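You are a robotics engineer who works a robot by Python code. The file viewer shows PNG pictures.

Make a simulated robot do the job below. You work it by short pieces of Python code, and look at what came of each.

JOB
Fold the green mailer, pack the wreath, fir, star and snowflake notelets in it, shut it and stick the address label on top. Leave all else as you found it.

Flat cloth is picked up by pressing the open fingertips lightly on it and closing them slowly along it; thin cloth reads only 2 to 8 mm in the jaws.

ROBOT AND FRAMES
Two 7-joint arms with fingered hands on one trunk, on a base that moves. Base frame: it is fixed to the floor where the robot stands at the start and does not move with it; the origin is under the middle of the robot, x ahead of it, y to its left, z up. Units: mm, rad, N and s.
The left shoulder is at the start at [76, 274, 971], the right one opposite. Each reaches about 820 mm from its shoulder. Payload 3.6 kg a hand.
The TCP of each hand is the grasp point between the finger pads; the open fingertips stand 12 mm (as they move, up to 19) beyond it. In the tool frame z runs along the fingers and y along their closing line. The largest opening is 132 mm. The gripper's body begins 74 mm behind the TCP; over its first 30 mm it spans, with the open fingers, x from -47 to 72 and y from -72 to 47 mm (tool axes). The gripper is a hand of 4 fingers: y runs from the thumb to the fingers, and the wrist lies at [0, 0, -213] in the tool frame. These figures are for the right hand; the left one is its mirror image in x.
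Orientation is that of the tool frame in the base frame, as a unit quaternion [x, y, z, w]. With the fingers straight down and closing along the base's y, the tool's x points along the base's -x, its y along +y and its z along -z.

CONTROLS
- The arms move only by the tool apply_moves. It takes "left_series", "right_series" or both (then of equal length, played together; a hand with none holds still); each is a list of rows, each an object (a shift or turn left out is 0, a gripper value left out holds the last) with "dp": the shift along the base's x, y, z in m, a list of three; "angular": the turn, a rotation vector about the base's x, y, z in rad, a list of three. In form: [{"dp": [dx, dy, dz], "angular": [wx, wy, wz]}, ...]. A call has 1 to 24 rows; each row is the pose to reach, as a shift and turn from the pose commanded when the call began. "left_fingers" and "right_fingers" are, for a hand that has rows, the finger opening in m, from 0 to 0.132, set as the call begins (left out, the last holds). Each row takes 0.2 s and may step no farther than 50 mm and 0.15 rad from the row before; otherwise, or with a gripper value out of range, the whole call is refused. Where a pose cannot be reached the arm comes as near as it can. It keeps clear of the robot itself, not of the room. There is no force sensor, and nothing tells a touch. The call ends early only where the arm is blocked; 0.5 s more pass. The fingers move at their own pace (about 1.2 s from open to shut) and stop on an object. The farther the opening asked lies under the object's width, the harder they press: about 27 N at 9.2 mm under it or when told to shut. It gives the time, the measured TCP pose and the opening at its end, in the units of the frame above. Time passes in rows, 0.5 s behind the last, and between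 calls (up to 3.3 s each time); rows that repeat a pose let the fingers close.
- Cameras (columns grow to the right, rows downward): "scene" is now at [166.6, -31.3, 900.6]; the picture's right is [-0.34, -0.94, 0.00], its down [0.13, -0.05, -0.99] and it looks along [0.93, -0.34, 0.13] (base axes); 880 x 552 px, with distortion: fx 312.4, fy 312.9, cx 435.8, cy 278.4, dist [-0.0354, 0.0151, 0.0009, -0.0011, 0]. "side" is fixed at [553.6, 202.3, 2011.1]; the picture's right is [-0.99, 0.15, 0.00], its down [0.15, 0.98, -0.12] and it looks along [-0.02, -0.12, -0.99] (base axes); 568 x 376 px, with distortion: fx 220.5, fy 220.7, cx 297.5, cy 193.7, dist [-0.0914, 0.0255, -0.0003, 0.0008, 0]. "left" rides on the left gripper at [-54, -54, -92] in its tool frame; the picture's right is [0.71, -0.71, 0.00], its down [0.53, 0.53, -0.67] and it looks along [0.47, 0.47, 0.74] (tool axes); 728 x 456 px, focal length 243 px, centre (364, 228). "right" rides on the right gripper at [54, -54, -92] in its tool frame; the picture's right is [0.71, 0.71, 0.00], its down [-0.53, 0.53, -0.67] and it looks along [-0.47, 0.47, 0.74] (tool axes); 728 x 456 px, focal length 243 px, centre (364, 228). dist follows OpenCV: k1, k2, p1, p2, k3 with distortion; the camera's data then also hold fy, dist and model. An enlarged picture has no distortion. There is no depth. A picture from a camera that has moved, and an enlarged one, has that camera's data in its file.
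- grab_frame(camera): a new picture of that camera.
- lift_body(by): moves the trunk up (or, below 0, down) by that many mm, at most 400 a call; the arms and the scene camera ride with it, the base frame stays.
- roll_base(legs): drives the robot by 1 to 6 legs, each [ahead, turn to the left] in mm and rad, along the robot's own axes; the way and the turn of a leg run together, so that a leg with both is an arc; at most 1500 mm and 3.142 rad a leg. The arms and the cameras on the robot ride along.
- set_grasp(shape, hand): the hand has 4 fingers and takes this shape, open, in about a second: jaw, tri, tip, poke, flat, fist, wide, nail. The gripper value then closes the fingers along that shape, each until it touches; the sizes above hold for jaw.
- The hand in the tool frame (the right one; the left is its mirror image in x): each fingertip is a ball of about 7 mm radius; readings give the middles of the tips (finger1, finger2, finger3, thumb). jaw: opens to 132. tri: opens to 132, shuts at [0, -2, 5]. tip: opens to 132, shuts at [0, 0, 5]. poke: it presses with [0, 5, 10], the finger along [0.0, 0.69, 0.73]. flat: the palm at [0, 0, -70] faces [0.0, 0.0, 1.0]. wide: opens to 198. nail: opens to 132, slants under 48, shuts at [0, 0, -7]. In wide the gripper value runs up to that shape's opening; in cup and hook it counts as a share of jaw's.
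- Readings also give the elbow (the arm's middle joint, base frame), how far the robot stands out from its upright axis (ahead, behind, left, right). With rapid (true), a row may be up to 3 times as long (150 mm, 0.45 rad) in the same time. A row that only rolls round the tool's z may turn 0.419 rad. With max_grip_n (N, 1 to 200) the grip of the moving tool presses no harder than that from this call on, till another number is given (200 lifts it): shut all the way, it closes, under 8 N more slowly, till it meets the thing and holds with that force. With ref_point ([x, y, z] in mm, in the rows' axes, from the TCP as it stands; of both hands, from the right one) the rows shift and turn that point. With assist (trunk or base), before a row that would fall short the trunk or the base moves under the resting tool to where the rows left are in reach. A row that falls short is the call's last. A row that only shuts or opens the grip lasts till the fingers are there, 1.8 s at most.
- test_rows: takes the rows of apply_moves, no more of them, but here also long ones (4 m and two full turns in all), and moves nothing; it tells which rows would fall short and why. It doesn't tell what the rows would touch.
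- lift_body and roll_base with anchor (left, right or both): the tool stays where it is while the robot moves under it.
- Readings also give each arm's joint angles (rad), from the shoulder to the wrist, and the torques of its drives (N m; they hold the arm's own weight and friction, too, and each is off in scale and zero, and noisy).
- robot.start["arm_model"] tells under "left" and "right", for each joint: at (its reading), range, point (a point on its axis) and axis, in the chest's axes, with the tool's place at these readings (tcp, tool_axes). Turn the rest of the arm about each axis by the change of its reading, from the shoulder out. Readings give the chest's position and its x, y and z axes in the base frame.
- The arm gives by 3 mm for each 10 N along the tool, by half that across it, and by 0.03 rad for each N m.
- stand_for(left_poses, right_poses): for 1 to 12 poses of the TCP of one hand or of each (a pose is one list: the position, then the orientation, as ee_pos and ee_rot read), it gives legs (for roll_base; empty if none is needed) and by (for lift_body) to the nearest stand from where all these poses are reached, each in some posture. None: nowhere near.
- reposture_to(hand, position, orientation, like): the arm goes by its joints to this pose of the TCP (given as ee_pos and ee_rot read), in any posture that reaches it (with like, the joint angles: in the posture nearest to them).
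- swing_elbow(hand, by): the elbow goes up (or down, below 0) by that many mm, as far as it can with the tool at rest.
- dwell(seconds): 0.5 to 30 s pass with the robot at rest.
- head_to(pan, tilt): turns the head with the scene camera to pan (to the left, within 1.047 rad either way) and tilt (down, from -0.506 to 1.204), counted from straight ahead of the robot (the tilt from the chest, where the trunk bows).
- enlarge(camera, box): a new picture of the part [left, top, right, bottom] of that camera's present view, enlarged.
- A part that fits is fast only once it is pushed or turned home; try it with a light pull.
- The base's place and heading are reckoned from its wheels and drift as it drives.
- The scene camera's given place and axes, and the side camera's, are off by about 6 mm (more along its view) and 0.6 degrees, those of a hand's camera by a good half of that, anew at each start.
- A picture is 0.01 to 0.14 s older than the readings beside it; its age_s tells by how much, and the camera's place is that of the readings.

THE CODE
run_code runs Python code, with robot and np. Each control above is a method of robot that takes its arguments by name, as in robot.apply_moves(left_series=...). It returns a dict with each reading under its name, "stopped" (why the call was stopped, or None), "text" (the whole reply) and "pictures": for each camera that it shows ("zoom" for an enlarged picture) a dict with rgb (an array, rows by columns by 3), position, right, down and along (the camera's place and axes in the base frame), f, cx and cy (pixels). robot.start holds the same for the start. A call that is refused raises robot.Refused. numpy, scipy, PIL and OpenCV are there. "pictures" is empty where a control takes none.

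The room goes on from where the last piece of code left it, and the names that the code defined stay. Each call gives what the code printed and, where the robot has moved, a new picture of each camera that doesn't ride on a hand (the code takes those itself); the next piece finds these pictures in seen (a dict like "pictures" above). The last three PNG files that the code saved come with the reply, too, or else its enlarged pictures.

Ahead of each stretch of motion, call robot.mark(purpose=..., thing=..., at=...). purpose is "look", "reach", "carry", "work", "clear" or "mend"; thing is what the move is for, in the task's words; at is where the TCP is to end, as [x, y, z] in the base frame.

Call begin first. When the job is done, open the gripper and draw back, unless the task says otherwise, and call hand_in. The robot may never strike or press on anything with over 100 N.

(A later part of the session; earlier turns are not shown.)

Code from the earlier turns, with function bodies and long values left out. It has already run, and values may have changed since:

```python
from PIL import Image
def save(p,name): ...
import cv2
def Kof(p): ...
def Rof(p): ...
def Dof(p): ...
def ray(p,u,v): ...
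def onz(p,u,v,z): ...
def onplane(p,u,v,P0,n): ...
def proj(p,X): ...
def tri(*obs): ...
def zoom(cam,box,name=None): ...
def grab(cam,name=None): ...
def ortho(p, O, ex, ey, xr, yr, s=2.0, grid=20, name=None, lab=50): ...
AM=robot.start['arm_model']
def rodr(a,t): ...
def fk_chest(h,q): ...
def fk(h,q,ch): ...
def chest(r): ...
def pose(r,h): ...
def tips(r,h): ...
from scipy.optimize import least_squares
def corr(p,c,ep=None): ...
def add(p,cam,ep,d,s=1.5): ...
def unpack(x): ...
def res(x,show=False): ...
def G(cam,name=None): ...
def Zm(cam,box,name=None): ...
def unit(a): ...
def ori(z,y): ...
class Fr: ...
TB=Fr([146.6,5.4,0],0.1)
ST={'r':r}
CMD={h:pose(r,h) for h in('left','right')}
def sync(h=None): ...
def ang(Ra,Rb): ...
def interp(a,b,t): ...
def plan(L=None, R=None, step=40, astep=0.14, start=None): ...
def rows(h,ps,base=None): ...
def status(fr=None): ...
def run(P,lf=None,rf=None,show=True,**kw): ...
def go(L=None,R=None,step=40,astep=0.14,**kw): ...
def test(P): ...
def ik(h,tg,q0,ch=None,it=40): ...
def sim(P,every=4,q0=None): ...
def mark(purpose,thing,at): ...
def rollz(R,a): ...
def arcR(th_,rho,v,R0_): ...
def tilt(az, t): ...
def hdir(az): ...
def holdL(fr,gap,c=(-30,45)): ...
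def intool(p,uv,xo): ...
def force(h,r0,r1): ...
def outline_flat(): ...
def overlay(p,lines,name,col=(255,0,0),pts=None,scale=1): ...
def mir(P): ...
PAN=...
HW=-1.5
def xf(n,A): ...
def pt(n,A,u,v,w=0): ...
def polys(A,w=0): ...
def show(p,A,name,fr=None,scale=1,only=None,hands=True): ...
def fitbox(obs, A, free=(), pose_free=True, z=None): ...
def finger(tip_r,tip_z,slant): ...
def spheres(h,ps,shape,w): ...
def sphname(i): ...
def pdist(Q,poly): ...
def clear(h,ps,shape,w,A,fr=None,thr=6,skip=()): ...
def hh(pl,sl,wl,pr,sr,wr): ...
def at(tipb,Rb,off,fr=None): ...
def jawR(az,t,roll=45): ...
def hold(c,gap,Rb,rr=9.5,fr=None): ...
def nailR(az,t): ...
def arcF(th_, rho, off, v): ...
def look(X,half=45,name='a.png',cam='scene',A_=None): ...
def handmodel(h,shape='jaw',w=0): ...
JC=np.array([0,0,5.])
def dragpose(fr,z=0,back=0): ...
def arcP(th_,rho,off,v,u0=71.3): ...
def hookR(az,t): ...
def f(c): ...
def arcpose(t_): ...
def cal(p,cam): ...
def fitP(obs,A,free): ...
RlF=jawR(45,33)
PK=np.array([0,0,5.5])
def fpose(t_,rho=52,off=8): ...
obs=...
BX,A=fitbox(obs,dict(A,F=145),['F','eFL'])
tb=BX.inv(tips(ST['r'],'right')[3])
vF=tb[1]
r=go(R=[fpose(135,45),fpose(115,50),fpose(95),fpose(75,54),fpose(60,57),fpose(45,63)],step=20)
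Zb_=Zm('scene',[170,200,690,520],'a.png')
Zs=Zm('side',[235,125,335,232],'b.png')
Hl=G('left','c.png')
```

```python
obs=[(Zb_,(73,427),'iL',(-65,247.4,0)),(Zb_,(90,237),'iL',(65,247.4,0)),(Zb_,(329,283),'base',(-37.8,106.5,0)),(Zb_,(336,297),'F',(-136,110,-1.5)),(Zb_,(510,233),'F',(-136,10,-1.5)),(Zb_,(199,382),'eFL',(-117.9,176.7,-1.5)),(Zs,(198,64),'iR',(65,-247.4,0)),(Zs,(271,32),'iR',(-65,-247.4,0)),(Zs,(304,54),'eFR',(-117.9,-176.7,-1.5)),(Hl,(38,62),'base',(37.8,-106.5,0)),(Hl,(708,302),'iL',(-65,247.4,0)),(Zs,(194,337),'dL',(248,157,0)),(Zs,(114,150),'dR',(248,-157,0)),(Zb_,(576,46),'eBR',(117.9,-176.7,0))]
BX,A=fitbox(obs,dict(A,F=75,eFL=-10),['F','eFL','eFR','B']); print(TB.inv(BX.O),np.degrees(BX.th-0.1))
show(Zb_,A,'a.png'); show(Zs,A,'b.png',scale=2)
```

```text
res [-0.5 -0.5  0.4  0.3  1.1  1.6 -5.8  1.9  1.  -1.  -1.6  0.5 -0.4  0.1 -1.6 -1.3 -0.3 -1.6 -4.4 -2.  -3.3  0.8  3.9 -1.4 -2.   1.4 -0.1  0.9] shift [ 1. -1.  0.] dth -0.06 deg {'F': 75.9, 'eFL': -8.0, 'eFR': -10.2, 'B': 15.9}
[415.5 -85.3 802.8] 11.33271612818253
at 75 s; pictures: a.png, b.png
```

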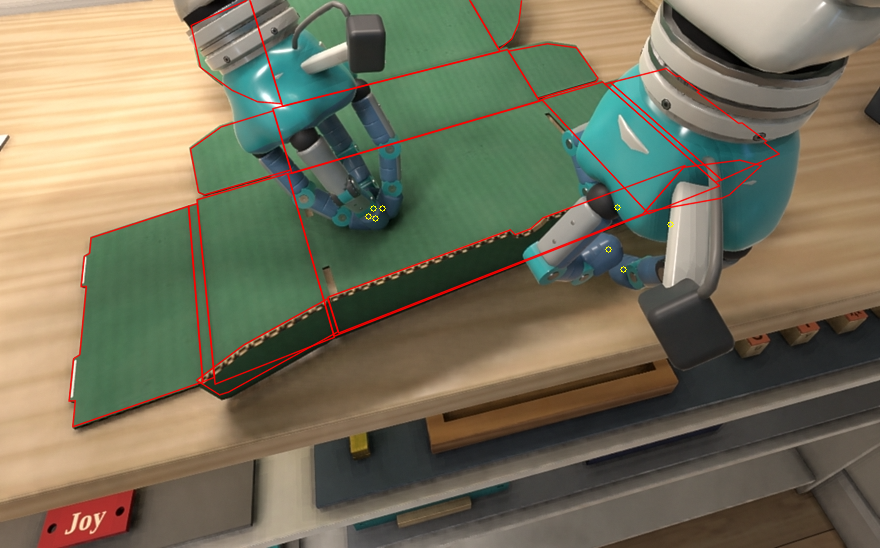

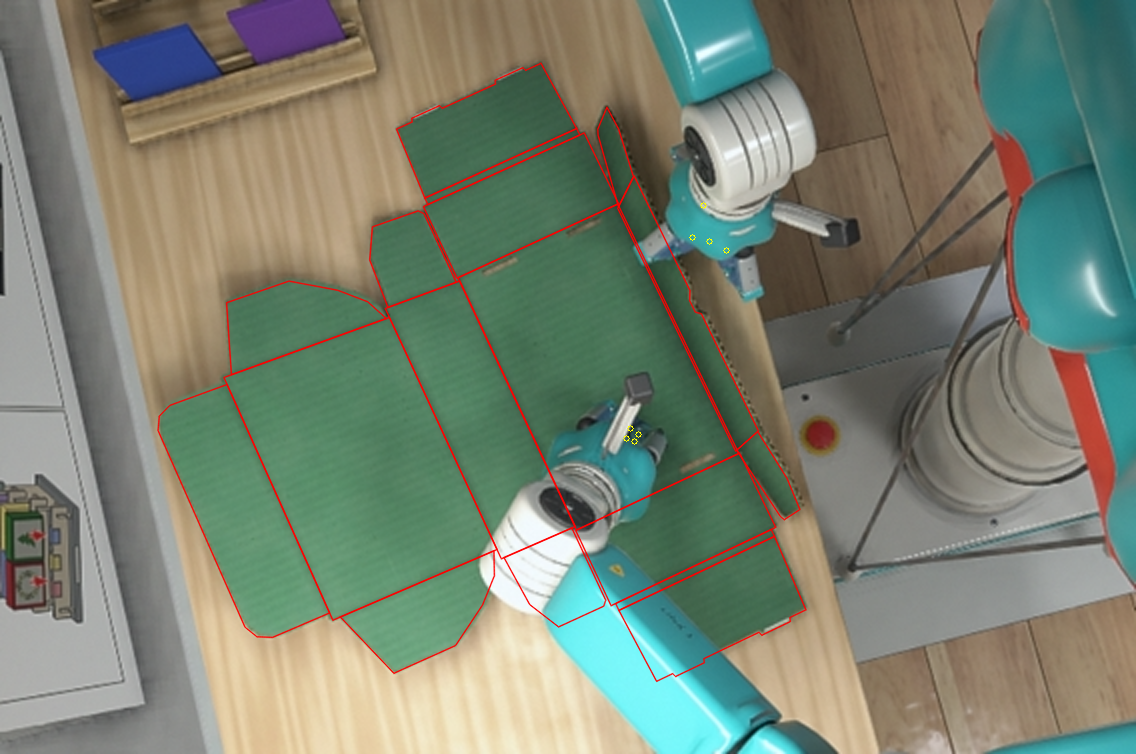

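```python
import time
LEN={'F':220,'B':220,'lid':204,'tuck':192}
for s in 'LR': LEN.update({'eF'+s:60,'eB'+s:60,'d'+s:128,'o'+s:144,'s'+s:136,'i'+s:136})
KK={n:0.32*l/220*1000 for n,l in LEN.items()}  # N mm/rad
ORD=list(PAN)
POLY={n:np.array(PAN[n][3],float) for n in PAN}
def xfall(A):
    T={}
    for n in ORD:
        par,p,d,_=PAN[n]
        if par is None: T[n]=(np.eye(3),np.zeros(3)); continue
        R,t=T[par]; a=np.radians(A.get(n,0)); c,s=np.cos(a),np.sin(a)
        if d[0]: s*=d[0]; Q=np.array([[1,0,0],[0,c,-s],[0,s,c]])
        else: s*=d[1]; Q=np.array([[c,0,s],[0,1,0],[-s,0,c]])
        p=np.array([p[0],p[1],HW]); T[n]=(R@Q,R@(p-Q@p)+t)
    return T
def edgepts(n,ds=7):
    P=POLY[n]; o=[]
    for a,b_ in zip(P,np.roll(P,-1,0)):
        k=max(1,int(np.linalg.norm(b_-a)/ds)); o+=[a+(b_-a)*i/k for i in range(k)]
    o=np.array(o); return np.c_[o,np.full(len(o),HW)]
EP={n:edgepts(n) for n in PAN}
def sd(C,rad,T,n):
    R,t=T[n]; Q=(C-t)@R; dz=np.abs(Q[:,2]-HW); out=np.full(len(C),50.); m=dz<rad+4
    if m.any(): out[m]=np.hypot(pdist(Q[m,:2],POLY[n]),dz[m])-1.5-rad[m]
    return out
def qsim(frames,A0,rest,free,pairs=(),kc=6.,log=None,sub=3.5):
    # frames: list of (C,rad) in box coordinates
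    A=dict(A0); rest=dict(rest); hist=[]; prev=frames[0][0]; rad=frames[0][1]
    mov=[n for n in ORD if n in free or any(a in free for a in anc(n))]
    for fi,(C1,rad) in enumerate(frames):
        ns=max(1,int(np.ceil(np.abs(C1-prev).max()/sub)))
        for j in range(ns):
            C=prev+(C1-prev)*(j+1)/ns
            def f(x):
                a=dict(A); a.update(zip(free,x)); T=xfall(a)
                o=[np.sqrt([KK[n] for n in free])*np.radians(x-[rest.get(n,0) for n in free]),np.radians(x-x0)*3]
                for n in mov: o.append(np.sqrt(kc)*np.minimum(sd(C,rad,T,n),0)); o.append(np.sqrt(kc/4)*np.minimum((EP[n]@T[n][0].T+T[n][1])[:,2]+1.6,0))
                for n,m in pairs: P=EP[n]@T[n][0].T+T[n][1]; o.append(np.sqrt(kc/2)*np.minimum(sd(P,np.full(len(P),1.3),T,m),0))
                return np.concatenate(o)
            x0=np.array([A.get(n,0) for n in free],float)
            for it in range(6):
                xs=np.array([A.get(n,0) for n in free],float); s=least_squares(f,xs,bounds=(xs-1.2,xs+1.2),max_nfev=5,diff_step=None); A.update(zip(free,s.x))
                for n in free:
                    if abs(A[n])>2*abs(rest.get(n,0)) and A[n]*rest.get(n,0)>=0: rest[n]=A[n]/2
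                    elif A[n]*rest.get(n,0)<0: rest[n]=min(rest[n],A[n]/2+rest[n]/2) if A[n]<0 else max(rest[n],A[n]/2+rest[n]/2)
                if np.abs(s.x-xs).max()<1.0: break
        prev=C1; T=xfall(A); con=[]
        for n in ORD:
            d=sd(C,rad,T,n); i=d.argmin()
            if d[i]<-0.02 and n!='base': con.append('%s:%s%s %.1f'%(n,'LR'[i//58] if len(C)>58 else '',sphname(i%58),-d[i]*kc))
        hist.append(dict(A))
        if log and (fi%log==0 or fi==len(frames)-1): print(fi,{n:int(round(A[n])) for n in free},con)
    return hist,rest
def anc(n):
    o=[]
    while PAN[n][0]: n=PAN[n][0]; o.append(n)
    return o
def frames(fr,*hands):
    n=max(len(h[1]) for h in hands); out=[]
    for i in range(n):
        Cs=[];rs=[]
        for h,ps,shape,w in hands:
            C,rad=spheres(h,ps[min(i,len(ps)-1)],shape,w[min(i,len(w)-1)] if isinstance(w,(list,np.ndarray)) else w); Cs.append(fr.inv(C)); rs.append(rad)
        out.append((np.vstack(Cs),np.concatenate(rs)))
    return out
B2=Fr(TB(328,-78,802.8),0.1)
def arcB(th_,rho,off,v):
    a=np.radians(th_); return np.array([71.3+rho*np.cos(a)+off*np.sin(a),v,-1.5+rho*np.sin(a)-off*np.cos(a)])
def camR(h,az,t,cam):  # tilted hand, rolled so that its camera points as near as can be along cam
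    z=tilt(az,t); c=np.array(cam,float); c=unit(c-z*(c@z)); R=ori(z,-c); return rollz(R,np.radians(-45 if h=='right' else 45))
print(camR('right',-90,60,[1,0,0])@[54,-54,0],camR('left',90,40,[0,0,1])@[-54,-54,0])
def backpath(fr):
    w=[at([200,-180,15],camR('right',-105,55,[1,0,0.3]),JC,fr),at([200,-140,15],camR('right',-105,55,[1,0,0.3]),JC,fr)]
    for th_,rho,off,v,az,t in [(28,115,17,-130,-100,57),(42,88,16,-112,-92,60),(58,66,15,-96,-80,60),(75,56,14,-88,-66,58),(92,53,14,-82,-55,55),(108,52,14,-78,-48,52),(124,52,14,-75,-44,50),(138,52,14,-75,-42,50)]:
        w.append(at(arcB(th_,rho,off,v),camR('right',az,t,[1,0.0,0.0] if az<-80 else hdir(az+90)),JC,fr))
    return w
RlK=camR('left',100,42,[0,0,1]); Lk=hold((-24,28),-15,RlK,6.5,B2)
Wb=backpath(B2); Pb=plan(R=Wb[1:],step=18,start={'right':Wb[0]})['right']
t0=time.time()
hist,rs=qsim(frames(B2,('left',[hold((-24,28),0.5,RlK,6.5,B2)],'jaw',0),('right',[Wb[0]]+Pb,'jaw',0)),A,{'B':16,'F':76},['B','lid','dR','eBR','dL','eBL'],log=2); print(time.time()-t0,rs)
sim({'right':[Wb[0]]+Pb},4,{'right':[1,1,-1.1,1.5,-1.5,1,0]}); sim({'left':[Lk]})
print(min((B2.inv(spheres('right',p_,'jaw',0)[0])[:,2]+3-spheres('right',p_,'jaw',0)[1]).min() for p_ in [Wb[0]]+Pb), clear('left',Lk,'jaw',0,A,B2))
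```

```text
[76.4  0.   0. ] [ -0.  -58.5  49.1]
0 {'B': 16, 'lid': 0, 'dR': 0, 'eBR': 0, 'dL': 0, 'eBL': 0} []
2 {'B': 16, 'lid': 0, 'dR': 0, 'eBR': 0, 'dL': 0, 'eBL': 0} []
4 {'B': 22, 'lid': 5, 'dR': 21, 'eBR': 0, 'dL': 0, 'eBL': 0} ['dR:Rf35 1.0']
6 {'B': 27, 'lid': 7, 'dR': 39, 'eBR': 0, 'dL': 0, 'eBL': 0} ['dR:Rf36 1.0']
8 {'B': 36, 'lid': 10, 'dR': 49, 'eBR': 0, 'dL': 0, 'eBL': 0} ['lid:Rf311 0.2', 'dR:Rf35 2.1']
10 {'B': 59, 'lid': 21, 'dR': 35, 'eBR': 8, 'dL': 0, 'eBL': 0} ['lid:Rf310 0.4', 'eBR:Rf25 0.3', 'dR:Rf35 1.7']
12 {'B': 76, 'lid': 14, 'dR': 25, 'eBR': 4, 'dL': 0, 'eBL': 0} ['B:Rf311 3.6']
14 {'B': 92, 'lid': 14, 'dR': 25, 'eBR': 4, 'dL': 0, 'eBL': 0} ['B:Rf311 4.5']
16 {'B': 121, 'lid': -8, 'dR': 25, 'eBR': 4, 'dL': -11, 'eBL': 0} ['B:Rf211 3.4', 'dL:Lwrist 0.2']
17 {'B': 134, 'lid': -28, 'dR': 25, 'eBR': 3, 'dL': -8, 'eBL': 0} ['B:Rf211 9.7', 'lid:Lcam 0.7']
15.261332273483276 {'B': np.float64(67.20617637669133), 'F': 76, 'lid': np.float64(-14.15569981052535), 'dR': np.float64(24.722416871907058), 'eBR': np.float64(4.173493726456253), 'dL': np.float64(-7.264502288062874)}
r 0 tcp [ 526.9 -262.   820.7] e 0.2 [0.62, 0.81, -0.79, 1.09, -1.02, 0.96, -1.15] elb [ 215.1 -475.5 1046.4] wr [ 481.7 -430.5  942.8]
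r 4 tcp [ 517.5 -217.   831.8] e 0.0 [0.64, 0.8, -0.85, 1.2, -1.04, 0.9, -0.93] elb [ 219.6 -472.4 1047.6] wr [ 479.6 -389.2  951.3]
r 8 tcp [ 475.3 -194.3  850.8] e 0.0 [0.62, 0.83, -0.86, 1.3, -0.96, 1.0, -0.81] elb [ 213.6 -479.6 1049.5] wr [ 468.7 -378.6  957.2]
r 12 tcp [ 429.  -169.9  854.4] e 0.0 [0.76, 0.74, -0.96, 1.18, -0.99, 1.35, -0.97] elb [ 251.6 -446.9 1058.6] wr [ 502.4 -334.9  967.2]
r 16 tcp [ 384.6 -155.7  855.5] e 0.0 [0.87, 0.7, -1.09, 1.29, -1.13, 1.48, -1.03] elb [ 274.8 -428.9 1074. ] wr [ 501.9 -269.   992.3]
r 17 tcp [ 372.9 -155.6  849.7] e 0.2 [0.86, 0.7, -1.1, 1.31, -1.14, 1.48, -1.05] elb [ 271.9 -430.4 1071. ] wr [ 494.  -264.9  986.6]
l 0 tcp [303.4 -46.7 801.6] e 0.0 [0.75, 0.5, -1.41, 1.89, -2.5, 0.74, -0.57] elb [ 250.1  377.1 1010.9] wr [278.7  93.7 959.7]
5.213955533042736 ['base:f111 -8', 'table:f211 -13']
at 75 s; pictures: none, as the robot has not moved
```

```python
Dp=Zm('scene',[670,190,880,330],'a.png'); Zl=Zm('side',[258,80,302,124],'b.png')
```

```text
at 75 s; pictures: a.png, b.png
```

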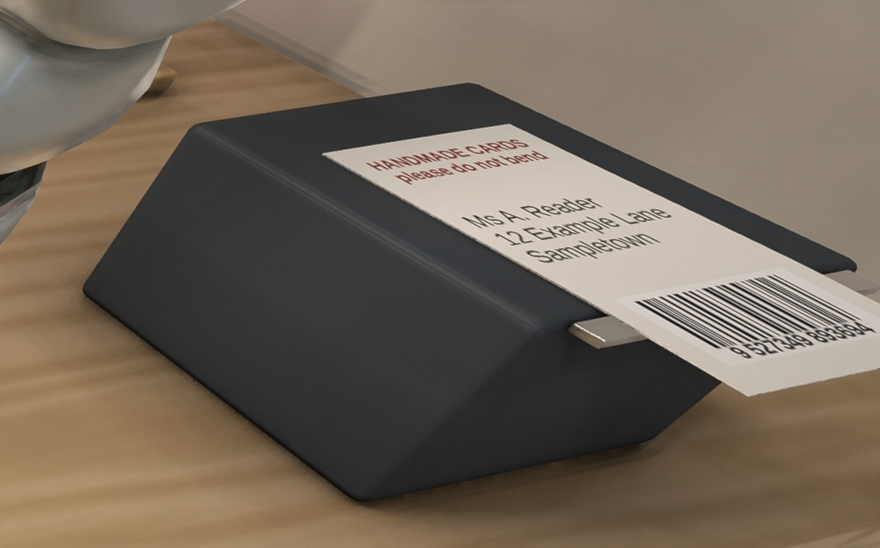

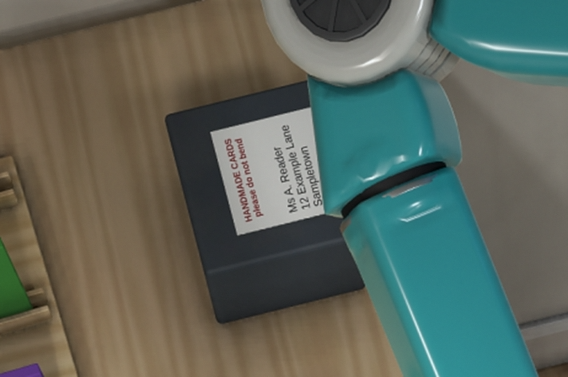

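```python
LB={}
for n,a,b_ in [('bl',(321,154),(237,236)),('br',(511,124),(210,131)),('fl',(749,396),(401,198)),('dispBL',(200,125),(207,271)),('dispBR',(470,84),(165,113)),('dispFL',(543,328),(360,235)),('barL',(601,340),(370,219))]:
    X,e=tri((Dp,*a),(Zl,*b_)); LB[n]=X; print(n,TB.inv(X),e)
OBST={'notelets':([545,-580,800],[737,-381,913]),'rack':([538,-610,800],[745,-355,830]),'disp':([322,-585,800],[432,-449,872]),'label':([285,-560,860],[400,-475,874]),'wallR':([-500,-900,0],[900,-685,2000]),'wallB':([780,-900,0],[1000,900,2000]),'table':([277,-690,0],[800,850,799.8])}
def envd(C,rad):
    C=TB.inv(C); o={}
    for n,(lo,hi) in OBST.items(): o[n]=np.linalg.norm(np.maximum(np.maximum(np.array(lo)-C,C-np.array(hi)),0),axis=1)-rad
    a=np.array([374,803.]);e=unit([147,270]); q=C[:,[0,2]]-a; t_=np.clip(q@e,0,307); d2=np.linalg.norm(q-t_[:,None]*e,axis=1)
    o['card']=np.hypot(d2,np.maximum(268-C[:,1],0))-rad
    o['cardfoot']=np.linalg.norm(np.maximum(np.maximum(np.array([374,270,800])-C,C-np.array([562,700,804])),0),axis=1)-rad
    return o
def env(h,ps,shape,w,q0=None,thr=30):
    q=np.array(ST['r'][h+'_joint angles'] if q0 is None else q0); best={}; emax=0; qs=[]
    for i,p_ in enumerate(ps):
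        q,e,pts=ik(h,p_,q); emax=max(emax,e); qs.append(q); C,rad=spheres(h,p_,shape,w[min(i,len(w)-1)] if isinstance(w,(list,np.ndarray)) else w)
        C=np.vstack([C,np.linspace(pts[5],pts[3],5)[1:]]); rad=np.r_[rad,48,48,55,66]
        for n,d in envd(C,rad).items():
            j=d.argmin()
            if d[j]<best.get(n,(1e9,))[0]: best[n]=(d[j],i,sphname(j) if j<58 else 'arm%d'%(j-58))
    qs=np.array(qs); rg=np.array(AM[h]['range']); m=np.minimum(qs-rg[:,0],rg[:,1]-qs).min(0)
    print(h,'ik err %.1f'%emax,'joint margins',np.round(m,2).tolist(),{n:'%.0f@%d %s'%v for n,v in best.items() if v[0]<thr}); return q
def backpath(fr):
    R0=camR('right',-112,55,[0.8,0,0.6])
    w=[at([196,-176,16],R0,JC,fr),at([200,-140,16],R0,JC,fr)]
    for th_,rho,off,v,az,t in [(28,112,17,-130,-103,57),(40,84,16,-114,-92,60),(56,62,15,-96,-80,60),(75,55,14,-86,-66,58),(92,53,14,-78,-55,55),(108,52,14,-72,-48,52),(124,52,14,-68,-44,50),(142,52,14,-66,-42,50)]:
        w.append(at(arcB(th_,rho,off,v),camR('right',az,t,hdir(az+90)+[0,0,0.4]),JC,fr))
    return w
RlK=camR('left',100,42,[-1,0,0.25]); Lk=hold((-24,28),-15,RlK,6.5,B2)
Wb=backpath(B2); Pb=plan(R=Wb[1:],step=18,start={'right':Wb[0]})['right']
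hist,rs=qsim(frames(B2,('left',[hold((-24,28),0.5,RlK,6.5,B2)],'jaw',0),('right',[Wb[0]]+Pb,'jaw',0)),A,{'B':16,'F':76},['B','lid','dR','eBR','dL','eBL'],log=2); print(rs)
env('right',[Wb[0]]+Pb,'jaw',0,[1,1,-1.1,1.5,-1.5,1,0]); env('left',[Lk],'jaw',0); print(clear('left',hold((-24,28),0.5,RlK,6.5,B2),'jaw',0,A,B2,thr=15))
```

```text
bl [ 403.4 -466.8  876.3] [0.2, 0.2]
br [ 403.9 -543.6  876.6] [0.3, 0.3]
fl [ 290.1 -466.7  876.1] [0.3, 0.3]
dispBL [ 428.6 -448.5  874.5] [0.4, 0.4]
dispBR [ 430.8 -564.9  873.9] [0.9, 0.9]
dispFL [ 323.  -448.9  874.1] [0.1, 0.1]
barL [ 314.6 -457.2  875.2] [0.7, 0.7]
0 {'B': 16, 'lid': 0, 'dR': 0, 'eBR': 0, 'dL': 0, 'eBL': 0} []
2 {'B': 17, 'lid': 1, 'dR': 2, 'eBR': 0, 'dL': 0, 'eBL': 0} ['dR:Rth7 10.9']
4 {'B': 17, 'lid': -2, 'dR': 36, 'eBR': 0, 'dL': 0, 'eBL': 0} ['dR:Rth5 1.8']
6 {'B': 20, 'lid': 0, 'dR': 41, 'eBR': 0, 'dL': 0, 'eBL': 0} ['dR:Rth5 1.6']
8 {'B': 34, 'lid': 11, 'dR': 37, 'eBR': 0, 'dL': 0, 'eBL': 0} ['dR:Rf37 1.6']
10 {'B': 59, 'lid': 9, 'dR': 39, 'eBR': 1, 'dL': 0, 'eBL': 0} ['B:Rf39 0.8', 'eBR:Rf37 0.7', 'dR:Rf35 2.4']
12 {'B': 76, 'lid': 9, 'dR': 25, 'eBR': 1, 'dL': 0, 'eBL': 0} ['B:Rf311 2.7', 'dR:Rf35 0.9']
14 {'B': 92, 'lid': 6, 'dR': 21, 'eBR': 1, 'dL': 0, 'eBL': 0} ['B:Rf311 4.6']
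16 {'B': 121, 'lid': -10, 'dR': 21, 'eBR': 1, 'dL': -8, 'eBL': 0} ['B:Rf311 6.6', 'dL:Lwrist 0.3']
17 {'B': 138, 'lid': -33, 'dR': 21, 'eBR': 1, 'dL': -8, 'eBL': 0} ['B:Rf211 8.7', 'lid:Lb 1.4']
{'B': np.float64(69.12917001703099), 'F': 76, 'lid': np.float64(-16.64965813325155), 'dR': np.float64(20.817377460783465), 'eBR': np.float64(1.0003096217216156), 'dL': np.float64(-8.043944615103493)}
right ik err 0.0 joint margins [1.7, 1.08, 1.48, 1.14, 1.7, 0.52, 1.66] {'notelets': '23@0 camarm', 'disp': '27@0 wrist', 'table': '6@0 f211'}
left ik err 0.0 joint margins [2.04, 0.91, 1.01, 0.63, 0.31, 1.35, 1.09] {'table': '-8@0 f310'}
['base:f311 -0', 'F:b 10', 'eFL:b 11', 'table:f311 3']
at 75 s; pictures: none, as the robot has not moved
```

```python
OBST['disp']=([322,-567,800],[432,-447,877]); OBST['label']=([288,-545,872],[404,-465,878])
B2=Fr(TB(328,-48,802.8),0.1)
def backpath(fr):
    R0=camR('right',-108,64,[0.8,0,0.6])
    w=[at([222,-178,23],R0,JC,fr),at([226,-148,23],R0,JC,fr),at([222,-146,48],R0,JC,fr)]
    for th_,rho,off,v,az,t in [(33,135,17,-138,-102,66),(42,96,16,-120,-92,66),(56,64,15,-98,-80,63),(75,55,14,-86,-66,58),(92,53,14,-78,-55,55),(108,52,14,-72,-48,52),(124,52,14,-68,-44,50),(142,52,14,-66,-42,50)]:
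        w.append(at(arcB(th_,rho,off,v),camR('right',az,t,hdir(az+90)+[0,0,0.4]),JC,fr))
    return w
Lk=hold((-24,28),-15,RlK,6.5,B2)
Wb=backpath(B2); Pb=plan(R=Wb[1:],step=16,start={'right':Wb[0]})['right']
hist,rs=qsim(frames(B2,('left',[hold((-24,28),0.5,RlK,6.5,B2)],'jaw',0),('right',[Wb[0]]+Pb,'jaw',0)),A,{'B':16,'F':76},['B','lid','dR','eBR','dL'],log=1); print(rs)
env('right',[Wb[0]]+Pb,'jaw',0,[1,1,-1.1,1.5,-1.5,1,0],thr=60); env('left',[Lk],'jaw',0,thr=60);
```

```text
0 {'B': 16, 'lid': 0, 'dR': 0, 'eBR': 0, 'dL': 0} []
1 {'B': 16, 'lid': 0, 'dR': 0, 'eBR': 0, 'dL': 0} []
2 {'B': 17, 'lid': 1, 'dR': 1, 'eBR': 0, 'dL': 0} ['dR:Rth7 12.6']
3 {'B': 20, 'lid': 4, 'dR': 5, 'eBR': 0, 'dL': 0} ['dR:Rth7 0.4']
4 {'B': 22, 'lid': 7, 'dR': 7, 'eBR': 0, 'dL': 0} ['dR:Rth7 0.3']
5 {'B': 23, 'lid': 9, 'dR': 12, 'eBR': 0, 'dL': 0} ['dR:Rf36 1.6']
6 {'B': 25, 'lid': 10, 'dR': 18, 'eBR': 0, 'dL': 0} ['dR:Rf36 0.8']
7 {'B': 27, 'lid': 12, 'dR': 21, 'eBR': 0, 'dL': 0} ['dR:Rf36 0.8']
8 {'B': 29, 'lid': 12, 'dR': 24, 'eBR': 0, 'dL': 0} ['dR:Rf36 0.9']
9 {'B': 29, 'lid': 11, 'dR': 30, 'eBR': 0, 'dL': 0} ['dR:Rf37 0.7']
10 {'B': 33, 'lid': 13, 'dR': 31, 'eBR': 0, 'dL': 0} ['dR:Rf37 1.3']
11 {'B': 40, 'lid': 11, 'dR': 33, 'eBR': 0, 'dL': 0} ['dR:Rf36 1.7']
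12 {'B': 49, 'lid': 11, 'dR': 31, 'eBR': 0, 'dL': 0} ['lid:Rf311 0.3', 'dR:Rf36 1.8']
13 {'B': 58, 'lid': 9, 'dR': 31, 'eBR': 0, 'dL': 0} ['B:Rf39 0.9', 'dR:Rf36 1.3']
14 {'B': 67, 'lid': 12, 'dR': 30, 'eBR': 0, 'dL': 0} ['B:Rf37 2.0', 'dR:Rf35 1.8']
15 {'B': 77, 'lid': 11, 'dR': 23, 'eBR': 0, 'dL': 0} ['B:Rf311 2.3', 'dR:Rf35 1.2']
16 {'B': 84, 'lid': 7, 'dR': 17, 'eBR': 0, 'dL': 0} ['B:Rf311 4.3']
17 {'B': 92, 'lid': 7, 'dR': 17, 'eBR': 0, 'dL': 0} ['B:Rf311 4.6']
18 {'B': 107, 'lid': 7, 'dR': 17, 'eBR': 0, 'dL': 0} ['B:Rf311 5.3']
19 {'B': 121, 'lid': -9, 'dR': 17, 'eBR': 0, 'dL': -10} ['B:Rf311 6.5', 'dL:Lwrist 0.3']
20 {'B': 130, 'lid': -19, 'dR': 17, 'eBR': 0, 'dL': -14} ['B:Rf311 4.9', 'dL:Lwrist 0.6']
21 {'B': 138, 'lid': -33, 'dR': 17, 'eBR': 0, 'dL': -8} ['B:Rf211 8.7', 'lid:Lb 1.4']
{'B': np.float64(69.12933259967826), 'F': 76, 'lid': np.float64(-16.65005409476471), 'dR': np.float64(17.014116776623556), 'eBR': np.float64(-3.639419216241633e-07), 'dL': np.float64(-8.013190069980157)}
right ik err 0.1 joint margins [1.75, 1.02, 1.48, 0.95, 1.68, 0.54, 1.44] {'notelets': '-3@2 wrist', 'rack': '19@0 body', 'disp': '25@0 wrist', 'label': '36@0 arm0', 'table': '12@0 f211'}
left ik err 161.1 joint margins [2.05, 0.51, 1.51, 1.08, 0.95, 0.6, 0.49] {'table': '-8@0 f310'}
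at 75 s; pictures: none, as the robot has not moved
```

```python
def drawhand(p,h,shape,w,name,ps=None):
    im=np.ascontiguousarray(p['rgb']).copy(); C,rad=spheres(h,ps or pose(ST['r'],h),shape,w); uv=proj(p,C); d=(C-p['position'])@Rof(p)[2]
    for i,(a,r_,d_) in enumerate(zip(uv,rad,d)):
        if d_>5 and abs(a).max()<3000 and (i>=48 or i%12 in(0,5,8,11)): cv2.circle(im,tuple(np.round(a).astype(int)),int(r_*p['f']/d_),(255,255,0) if i<48 else (255,0,0),1,cv2.LINE_AA)
    Image.fromarray(im).save(name)
Zh=Zm('scene',[250,170,480,350]); drawhand(Zh,'left','jaw',0,'a.png')
Zh2=Zm('scene',[440,100,720,430]); drawhand(Zh2,'right','poke',0,'b.png')
print(handmodel('right','jaw',0)[[0,5,8,11]],handmodel('right','jaw',84)[[0,5,8,11]])
```

```text
[[ 35.    0.  -87.   10. ]
 [ 25.2   0.  -35.9   9. ]
 [  7.    0.  -14.    8. ]
 [  7.    0.    5.    7.5]] [[ 35.    0.  -87.   10. ]
 [ 58.8   0.  -40.8   9. ]
 [ 49.    0.  -14.    8. ]
 [ 49.    0.    5.    7.5]]
at 75 s; pictures: a.png, b.png
```

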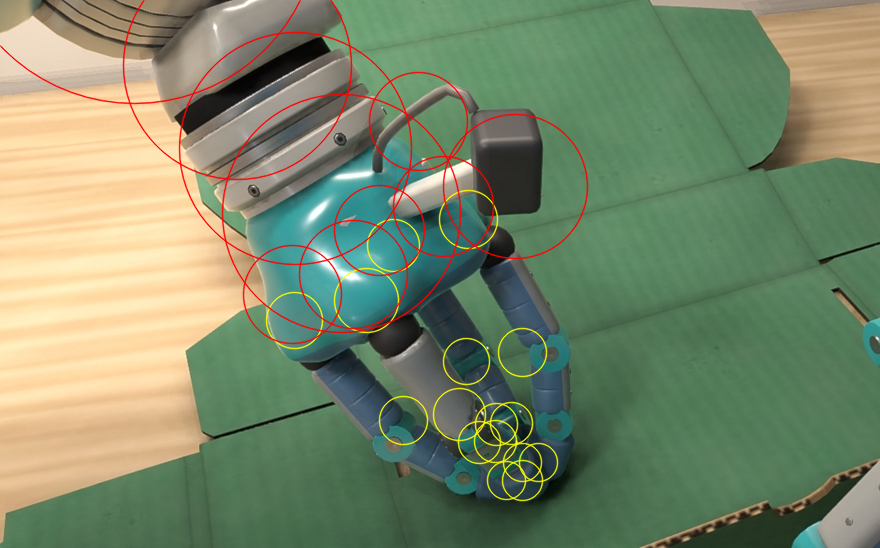

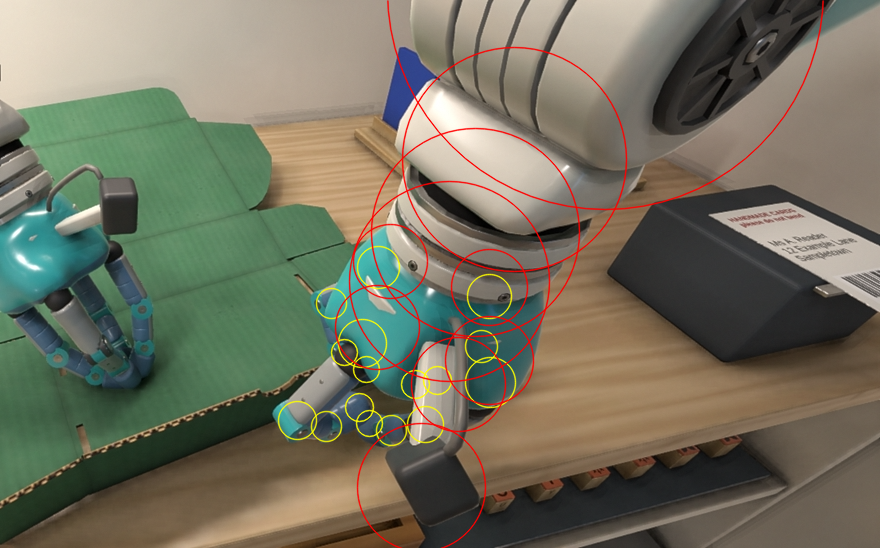

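```python
pL,RL=pose(ST['r'],'left'); camt=(Zh['position']-pL)@RL; print('cam in tool',camt)
for k,(dx,dy) in enumerate([(-1,0),(0,1),(1,0),(0,-1)]):
    n=np.array([-dy,dx,0.]); sg=np.sign(camt@n)
    for nm,uvs in (('R',[(497,245),(549,353),(554,425)]),('L',[(322,362),(394,444),(463,478)])):
        Q=[(onplane(Zh,*uv,pL+RL@(n*sg*o),RL@n)-pL)@RL for uv,o in zip(uvs,(0,9,8))]
        print(k,nm,[(round(float(q[0]*dx+q[1]*dy),1),round(float(q[2]),1)) for q in Q])
```

```text
cam in tool [ -84.8 -323.1 -139.5]
0 R [(38.4, -74.2), (34.5, -33.5), (21.4, -8.2)]
0 L [(-36.1, -69.5), (-30.0, -32.9), (-17.4, -7.8)]
1 R [(267.2, -20.2), (150.0, 20.2), (58.8, 19.7)]
1 L [(-96.6, -90.4), (-115.7, -69.1), (-86.4, -40.6)]
2 R [(-38.4, -74.2), (-34.5, -33.5), (-21.4, -8.2)]
2 L [(36.1, -69.5), (30.0, -32.9), (17.4, -7.8)]
3 R [(-267.2, -20.2), (-150.0, 20.2), (-58.8, 19.7)]
3 L [(96.6, -90.4), (115.7, -69.1), (86.4, -40.6)]
at 75 s; pictures: none, as the robot has not moved
```

```python
from functools import lru_cache
@lru_cache(None)
def finger(r_,z_):
    B=np.array([35.5,-74.5]); Ls=[41.5,28.4,18.8]
    def ch(q):
        a=[q[0],q[0]-q[1],q[0]-1.66*q[1]]; P=[B]
        for l,t in zip(Ls,a): P.append(P[-1]+l*np.array([np.sin(t),np.cos(t)]))
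        return P
    s=least_squares(lambda q:ch(q)[3]-[r_,z_],[0.3,0.5],bounds=([-2,0],[2,2.2])); B_,Pp,D,T=ch(s.x)
    return np.vstack([np.linspace(B_,Pp,6)[:-1],np.linspace(Pp,D,4)[:-1],np.linspace(D,T,4)]),np.r_[[9]*5,8.5,8,8,7.5,8.5,8.5,7.5]
def handmodel(h,shape='jaw',w=0):
    rr=round(float(w)/2+6.6,1); S_=[]
    fs={'jaw':[(rr,5.2)]*4,'tip':[(96,-9),(rr,5.2)]*2,'nail':[(92,-6),(rr,-7)]*2,'poke':[(19.5,-27)]*3+[(0,5.5)]}[shape]
    for (dx,dy),f in zip([(1,0),(0,1),(-1,0),(0,-1)],fs):
        P,rad=finger(*f); S_+=[(dx*a,dy*a,z,q) for (a,z),q in zip(P,rad)]
    S_+=[(0,0,-104,33),(0,0,-135,33),(0,0,-168,36),(0,0,-213,52),(60,-60,-99,17),(42,-42,-116,14)]+[(29*a,29*b_,-90,17) for a,b_ in[(1,0),(0,1),(-1,0),(0,-1)]]
    S_=np.array(S_,float)
    if h=='left': S_[:,0]*=-1
    return S_
drawhand(Zh,'left','jaw',0,'a.png')
def backpath(fr):
    R0=camR('right',-116,62,hdir(-26))
    w=[at([203,-184,15],R0,JC,fr),at([218,-148,15],R0,JC,fr),at([214,-144,44],R0,JC,fr)]
    for th_,rho,off,v,az,t in [(33,130,16,-134,-106,64),(42,94,15,-118,-94,64),(56,64,14,-98,-80,62),(75,55,13,-86,-66,58),(92,53,13,-78,-55,55),(108,52,13,-72,-48,52),(124,52,13,-68,-44,50),(142,52,13,-66,-42,50)]:
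        w.append(at(arcB(th_,rho,off,v),camR('right',az,t,hdir(az+90)),JC,fr))
    return w
RlK=camR('left',100,42,hdir(190)); Lk=hold((-24,28),-15,RlK,6.5,B2)
Wb=backpath(B2); Pb=plan(R=Wb[1:],step=16,start={'right':Wb[0]})['right']
hist,rs=qsim(frames(B2,('left',[hold((-24,28),0.5,RlK,6.5,B2)],'jaw',0),('right',[Wb[0]]+Pb,'jaw',0)),A,{'B':16,'F':76},['B','lid','dR','eBR','dL'],log=1); print(rs)
env('right',[Wb[0]]+Pb,'jaw',0,[1,1,-1.1,1.5,-1.5,1,0],thr=60); env('left',plan(L=[Lk])['left'],'jaw',0,thr=60); print(clear('left',hold((-24,28),0.5,RlK,6.5,B2),'jaw',0,A,B2,thr=15))
```

```text
0 {'B': 16, 'lid': 0, 'dR': 0, 'eBR': 0, 'dL': 0} []
1 {'B': 16, 'lid': 0, 'dR': 0, 'eBR': 0, 'dL': 0} []
2 {'B': 18, 'lid': 3, 'dR': 6, 'eBR': 0, 'dL': 0} ['dR:Rf36 1.0']
3 {'B': 23, 'lid': 7, 'dR': 11, 'eBR': 0, 'dL': 0} ['dR:Rf34 0.5']
4 {'B': 26, 'lid': 10, 'dR': 15, 'eBR': 0, 'dL': 0} ['dR:Rf34 0.6']
5 {'B': 28, 'lid': 14, 'dR': 19, 'eBR': 0, 'dL': 0} ['dR:Rf34 0.6']
6 {'B': 31, 'lid': 16, 'dR': 22, 'eBR': 0, 'dL': 0} ['dR:Rf34 0.7']
7 {'B': 33, 'lid': 19, 'dR': 25, 'eBR': 0, 'dL': 0} ['dR:Rf34 0.9']
8 {'B': 35, 'lid': 20, 'dR': 28, 'eBR': 0, 'dL': 0} ['dR:Rf34 0.9']
9 {'B': 38, 'lid': 22, 'dR': 31, 'eBR': 0, 'dL': 0} ['dR:Rf35 1.3']
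10 {'B': 41, 'lid': 24, 'dR': 34, 'eBR': 0, 'dL': 0} ['dR:Rf35 1.8']
11 {'B': 48, 'lid': 23, 'dR': 35, 'eBR': 5, 'dL': 0} ['eBR:Rf25 0.1', 'dR:Rf35 1.6']
12 {'B': 56, 'lid': 23, 'dR': 34, 'eBR': 5, 'dL': 0} ['dR:Rf35 1.6']
13 {'B': 67, 'lid': 19, 'dR': 25, 'eBR': 4, 'dL': 0} ['lid:Rf38 0.3', 'dR:Rf37 1.5']
14 {'B': 76, 'lid': 18, 'dR': 19, 'eBR': 4, 'dL': 0} ['lid:Rf37 1.3', 'dR:Rf37 2.0']
15 {'B': 83, 'lid': 18, 'dR': 19, 'eBR': 4, 'dL': 0} ['B:Rf38 0.2', 'lid:Rf38 2.2', 'dR:Rf37 0.9']
16 {'B': 90, 'lid': 13, 'dR': 19, 'eBR': 4, 'dL': 0} ['B:Rf39 1.8', 'lid:Rf39 1.8']
17 {'B': 96, 'lid': 13, 'dR': 19, 'eBR': 4, 'dL': 0} ['B:Rf39 2.1', 'lid:Rf39 2.1']
18 {'B': 108, 'lid': 10, 'dR': 19, 'eBR': 4, 'dL': -3} ['B:Rf310 3.7', 'lid:Rf310 1.5', 'dL:Lwrist 0.2']
19 {'B': 122, 'lid': -8, 'dR': 19, 'eBR': 4, 'dL': -11} ['B:Rf211 3.9', 'dL:Lwrist 0.2']
20 {'B': 131, 'lid': -19, 'dR': 19, 'eBR': 3, 'dL': -15} ['B:Rf211 6.3', 'dL:Lwrist 0.6']
21 {'B': 140, 'lid': -35, 'dR': 19, 'eBR': 3, 'dL': -8} ['B:Rf211 7.3', 'lid:Lb 1.5']
{'B': np.float64(70.05032151776938), 'F': 76, 'lid': np.float64(-17.51284111193821), 'dR': np.float64(18.512984815209872), 'eBR': np.float64(3.6975769205442446), 'dL': np.float64(-8.119251620984313)}
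right ik err 0.1 joint margins [1.65, 1.02, 1.48, 1.15, 1.68, 0.54, 2.02] {'notelets': '12@0 cam', 'rack': '20@0 cam', 'disp': '10@0 wrist', 'label': '32@0 arm0', 'table': '4@0 f19'}
left ik err 0.0 joint margins [1.87, 0.75, 1.01, 0.57, 0.32, 0.97, 0.74] {'table': '-8@0 f310'}
['base:f311 -0', 'F:b 11', 'eFL:b 12', 'table:f311 3']
at 75 s; pictures: a.png
```

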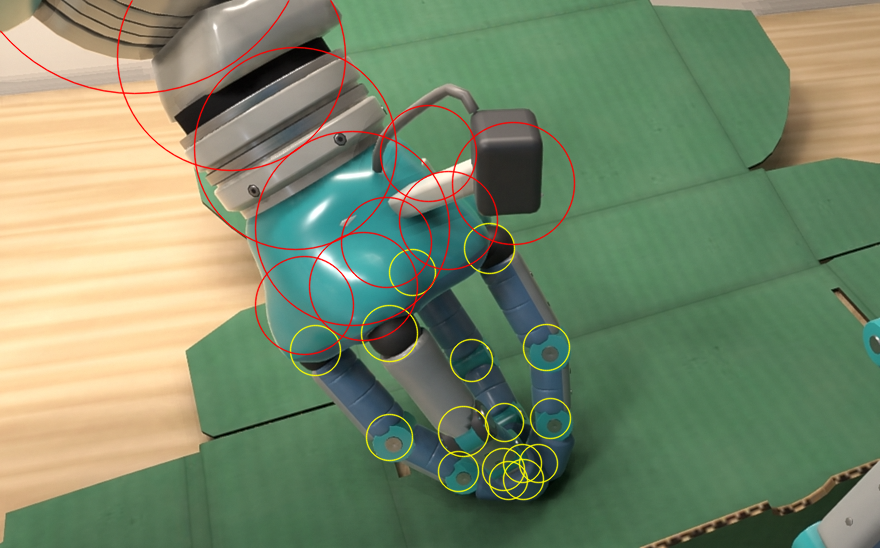

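```python
RrV=camR('right',-90,0.01,hdir(0))
for u_,v_ in [(80,-190),(80,-193),(79,-196)]: print(u_,v_,clear('right',at([u_,v_,4.0],RrV,JC),'jaw',0,A,thr=8))
for u_ in (-30,-35,-38): print(u_,clear('left',hold((u_,45),5,RlK,6.5),'jaw',0,A,thr=8))
print(BX.inv(CMD['right'][0]),BX.inv(CMD['left'][0]))
mid=at([10,-175,105],camR('right',-90,0.01,hdir(50)),JC)
P=plan(R=[at([-122,-48,85],hookR(-8,4),PK),mid],step=[25,35],astep=0.148)
env('right',P['right'],'poke',0); print([clear('right',p_,'poke',0,A) for p_ in P['right']]); print(clear('right',mid,'jaw',132,A,thr=30),hh(pose(ST['r'],'left'),'jaw',0,mid,'jaw',132),min(int(hh(pose(ST['r'],'left'),'jaw',0,p_,'poke',0).split()[1]) for p_ in P['right']))
```

```text
80 -190 ['eBR:th10 -2', 'oR:f310 0', 'sR:f310 1', 'iR:f311 1', 'table:f111 -1']
80 -193 ['eBR:th9 0', 'oR:f310 2', 'sR:f310 1', 'iR:f310 1', 'table:f111 -1']
79 -196 ['eBR:th9 2', 'oR:f310 4', 'sR:f310 1', 'iR:f311 0', 'table:f111 -1']
-30 ['base:f311 4', 'F:th4 7', 'eFL:th0 8', 'table:f311 7']
-35 ['base:f311 4', 'F:th4 2', 'eFL:th0 3', 'table:f311 7']
-38 ['base:f311 4', 'F:th4 -1', 'eFL:th0 0', 'table:f311 7']
[-121.4  -42.5   43. ] [-1.9 67.4  1.2]
right ik err 0.0 joint margins [1.71, 1.22, 0.97, 0.22, 0.79, 0.66, 1.5] {}
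[[], [], [], [], [], [], [], [], [], [], [], []]
[] cam-th10 140 72
at 75 s; pictures: none, as the robot has not moved
```

```python
def shape(h,s):
    r=robot.set_grasp(shape=s,hand=h); ST['r']=r; return r
mark('reach','green mailer',at([83,-196,4],RrV,JC)[0])
r=run(P,show=False); shape('right','jaw')
P=plan(L=[hold((0,64),8,RlF,6.5),hold((-22,50),7,RlK,6.5),hold((-33,45),5,RlK,6.5)],R=[at([50,-195,85],camR('right',-90,0.01,hdir(30)),JC),at([88,-202,35],RrV,JC),at([84,-198,3.6],RrV,JC)],step=[20,20,9])
print([clear('left',p_,'jaw',0,A,skip=['table','base'],thr=3) for p_ in P['left']]); env('right',P['right'],'jaw',np.linspace(132,0,7))
RH=ST['r']; r=run(P,rf=0); print(r['right_fingertips'],BX.inv(tips(r,'right')))
look(tips(r,'right')[3],50,'a.png');
```

```text
[[], [], [], [], [], [], [], [], [], [], [], [], [], []]
right ik err 0.2 joint margins [1.76, 1.11, 1.19, 0.83, 1.13, 0.68, 2.22] {'table': '-1@13 f111'}
L tcp [-35.4  48.   20.2] err [-1.8 -0.3  1.4] aerr 0.007 w 0.0 q [0.96, 0.5, -1.5, 1.82, -2.57, 0.69, -1.76] elb [ 298.7  365.6 1061.7]
   tau [9.48, 2.96, 4.15, 0.15, -0.12, -0.44, 0.19]
R tcp [  85.7 -199.3   12.7] err [ 1.7 -1.3  4.1] aerr 0.003 w 63.2 q [1.12, 0.72, -1.36, 1.17, -1.72, 1.22, -0.3] elb [ 315.2 -414.1 1134.2]
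   tau [12.2, 3.48, 2.32, -0.39, -0.29, -0.19, -0.07]
t 82.2 chest [151.8, 4.0, 1212.2] stopped None
[[31.9, -0.2, 6.1], [0.4, 42.9, 4.9], [-33.5, -0.4, 4.2], [0.3, -41.9, 6.2]] [[ 108.4 -221.7    6.6]
 [  55.6 -230.     7.9]
 [  62.2 -175.4    8.5]
 [ 115.5 -169.9    6.4]]
at 82 s; pictures: scene, side, a.png
```

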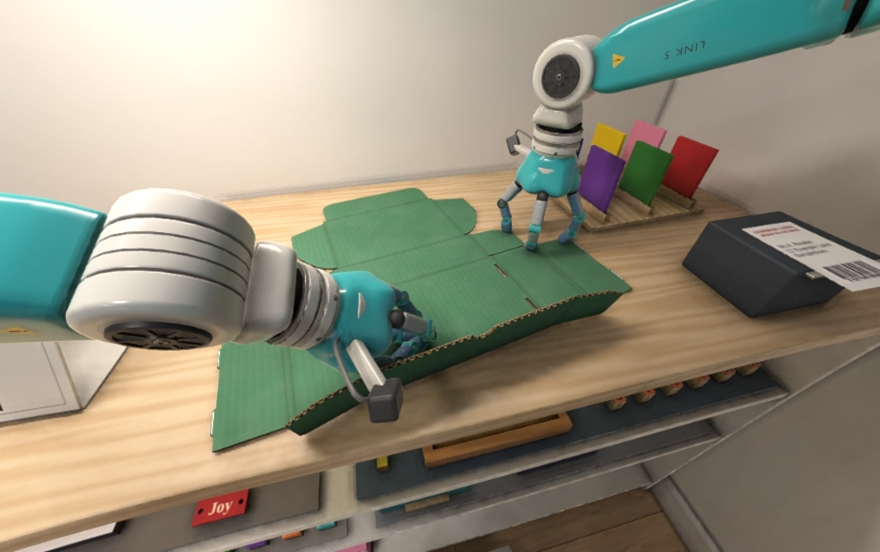

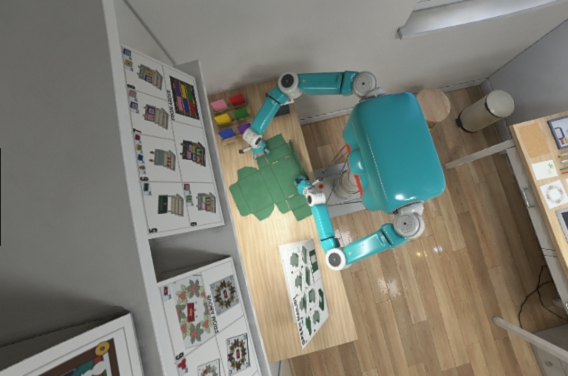

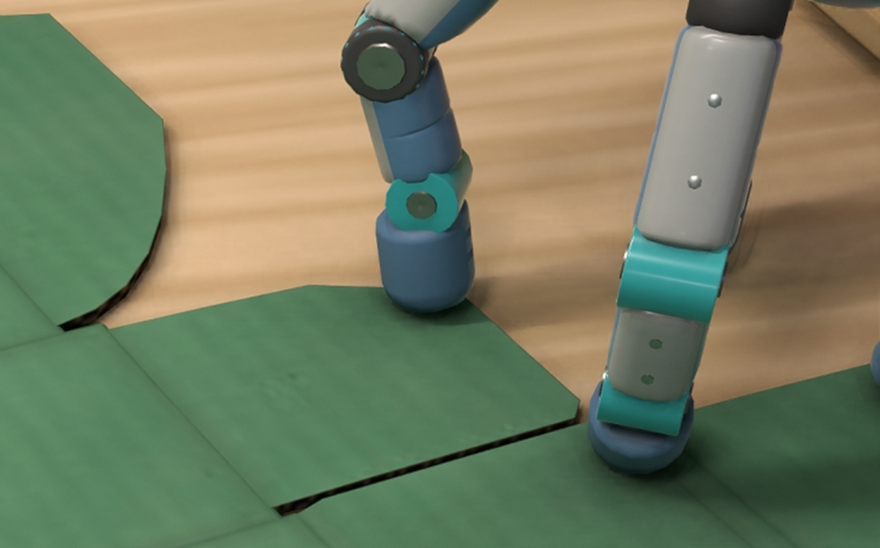

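```python
mark('mend','green mailer',at([86,-200,36],RrV,JC)[0])
r=go(R=[at([86,-200,36],RrV,JC),None],step=12,rf=0); print(r['right_fingertips'])
Zb_=Zm('scene',[170,130,690,470],'a.png'); Zs=Zm('side',[235,125,335,232],'b.png')
```

```text
L tcp [-34.6  48.   18.6] err [-1.  -0.3 -0.2] aerr 0.004 w 0.0 q [0.96, 0.5, -1.5, 1.82, -2.57, 0.69, -1.76] elb [ 298.7  365.6 1061.7]
   tau [9.29, 3.13, 4.3, 0.32, -0.24, -0.41, 0.24]
R tcp [  86.4 -200.5   39.1] err [ 0.4 -0.5 -1.9] aerr 0.005 w 0.0 q [1.16, 0.76, -1.35, 1.24, -1.71, 1.27, -0.27] elb [ 311.8 -420.7 1147.9]
   tau [18.76, 5.52, 6.37, 0.25, -0.06, 0.05, -0.16]
t 84.2 chest [151.9, 4.9, 1211.4] stopped None
[[5.6, 0.4, 7.5], [0.7, 11.6, 6.5], [-5.7, -0.2, 7.1], [0.3, -9.9, 7.1]]
at 84 s; pictures: scene, side, a.png, b.png
```

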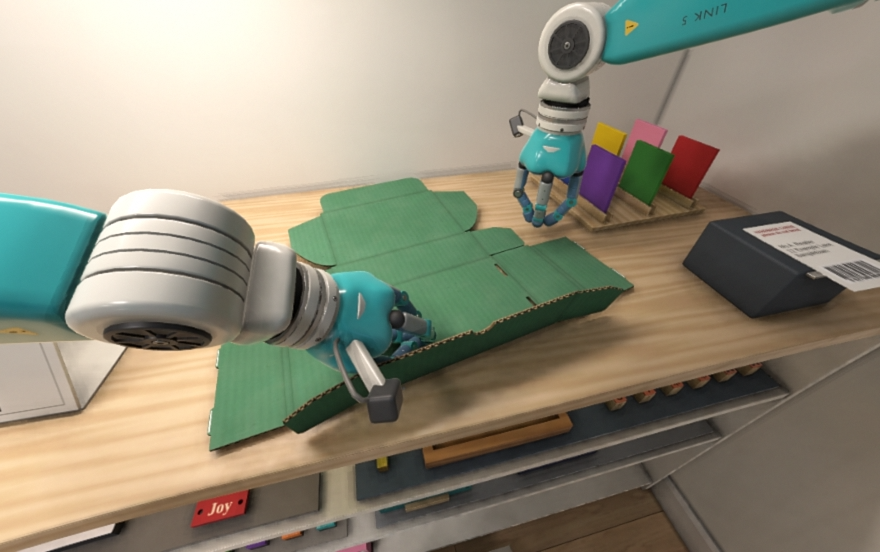

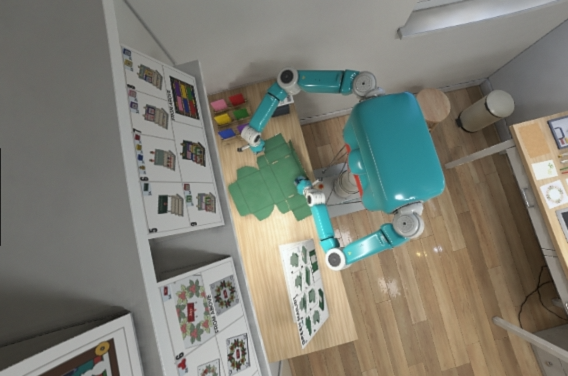

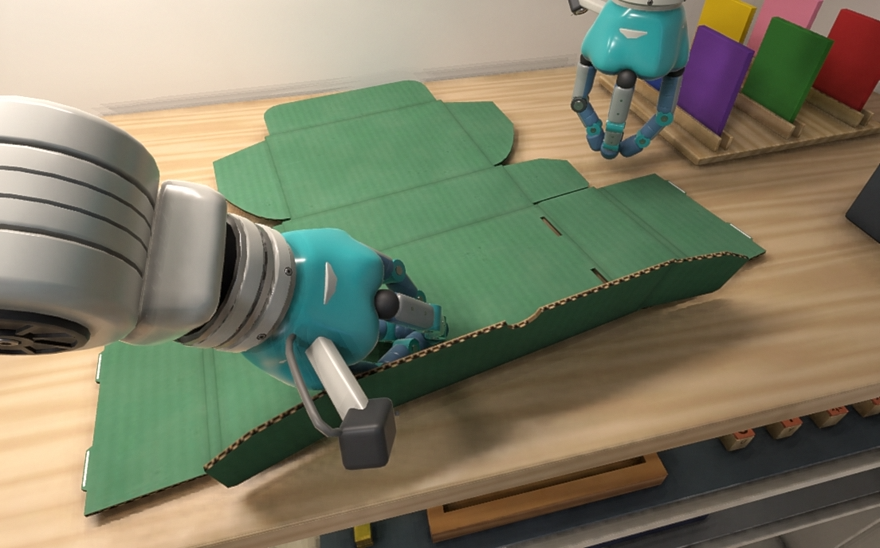

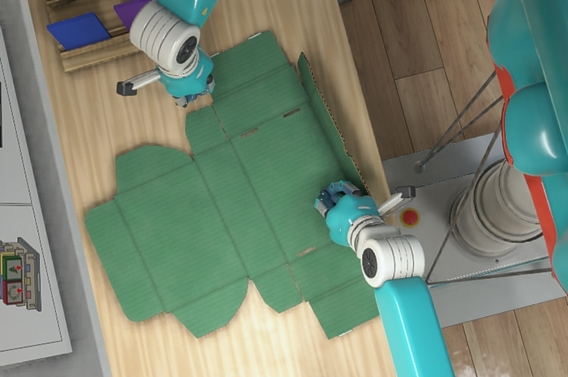

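```python
def fitT(obs,A,free):
    def f(x):
        a=dict(A); a.update(zip(free,x[4:])); Q=rodr([0,1,0],np.radians(x[3])); h0=np.array([71.3,0,HW]); fr=Fr([x[0],x[1],BX.O[2]],x[2])
        return np.r_[np.ravel([(proj(p,fr(Q@(pt(n,a,*X)-h0)+h0))-uv)*np.linalg.norm(p['position']-BX.O)/p['f'] for p,uv,n,X in obs]),(x[4:]-[A.get(k,0) for k in free])*0.05]
    s=least_squares(f,np.r_[BX.O[:2],BX.th,0,[A.get(k,0) for k in free]]); fr=Fr([s.x[0],s.x[1],BX.O[2]],s.x[2]); a=dict(A); a.update(zip(free,np.round(s.x[4:],1)))
    print('shift',BX.inv(fr.O),'dth %.1f pitch %.1f'%(np.degrees(fr.th-BX.th),s.x[3]),{k:float(a[k]) for k in free},s.fun[:2*len(obs)]); return fr,a,s.x[3]
obs=[(Zb_,(84,514),'iL',(-65,247.4,0)),(Zb_,(765,251),'iR',(-65,-247.4,0)),(Zb_,(655,174),'iR',(65,-247.4,0)),(Zb_,(552,226),'base',(37.8,-106.5,0)),(Zb_,(567,161),'eBR',(117.9,-176.7,0)),(Zb_,(502,165),'B',(136.3,-110,0)),(Zb_,(493,102),'dR',(248,-157,0)),(Zb_,(213,162),'dL',(248,157,0)),(Zb_,(432,101),'lid',(273,-96,0)),(Zb_,(504,324),'F',(-136,10,-1.5)),(Zb_,(205,467),'eFL',(-117.9,176.7,-1.5)),(Zs,(197,339),'dL',(248,157,0)),(Zs,(116,155),'dR',(248,-157,0)),(Zs,(271,31),'iR',(-65,-247.4,0)),(Zs,(329,339),'iL',(65,247.4,0)),(Zs,(292,113),'base',(-37.8,-106.5,0)),(Zs,(307,251),'base',(37.8,106.5,0))]
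fr,a,pitch=fitT(obs,A,['B','lid','F','eBR','eFL'])
```

```text
shift [-0.9  0.   0. ] dth 0.0 pitch 1.6 {'B': 7.7, 'lid': -1.0, 'F': 77.5, 'eBR': -0.5, 'eFL': -7.4} [ 0.1  2.3  0.8  1.7  0.6  0.6 -0.8  1.1  0.4  0.1  0.1 -0.1  0.  -0.5 -0.2 -0.4  4.1 -0.3  1.7 -1.1 -1.7  0.5 -0.4 -1.9 -1.1  4.4 -1.3 -1.5 -0.9  1.5 -0.4
 -0.1 -2.1  0.9]
at 84 s; pictures: none, as the robot has not moved
```

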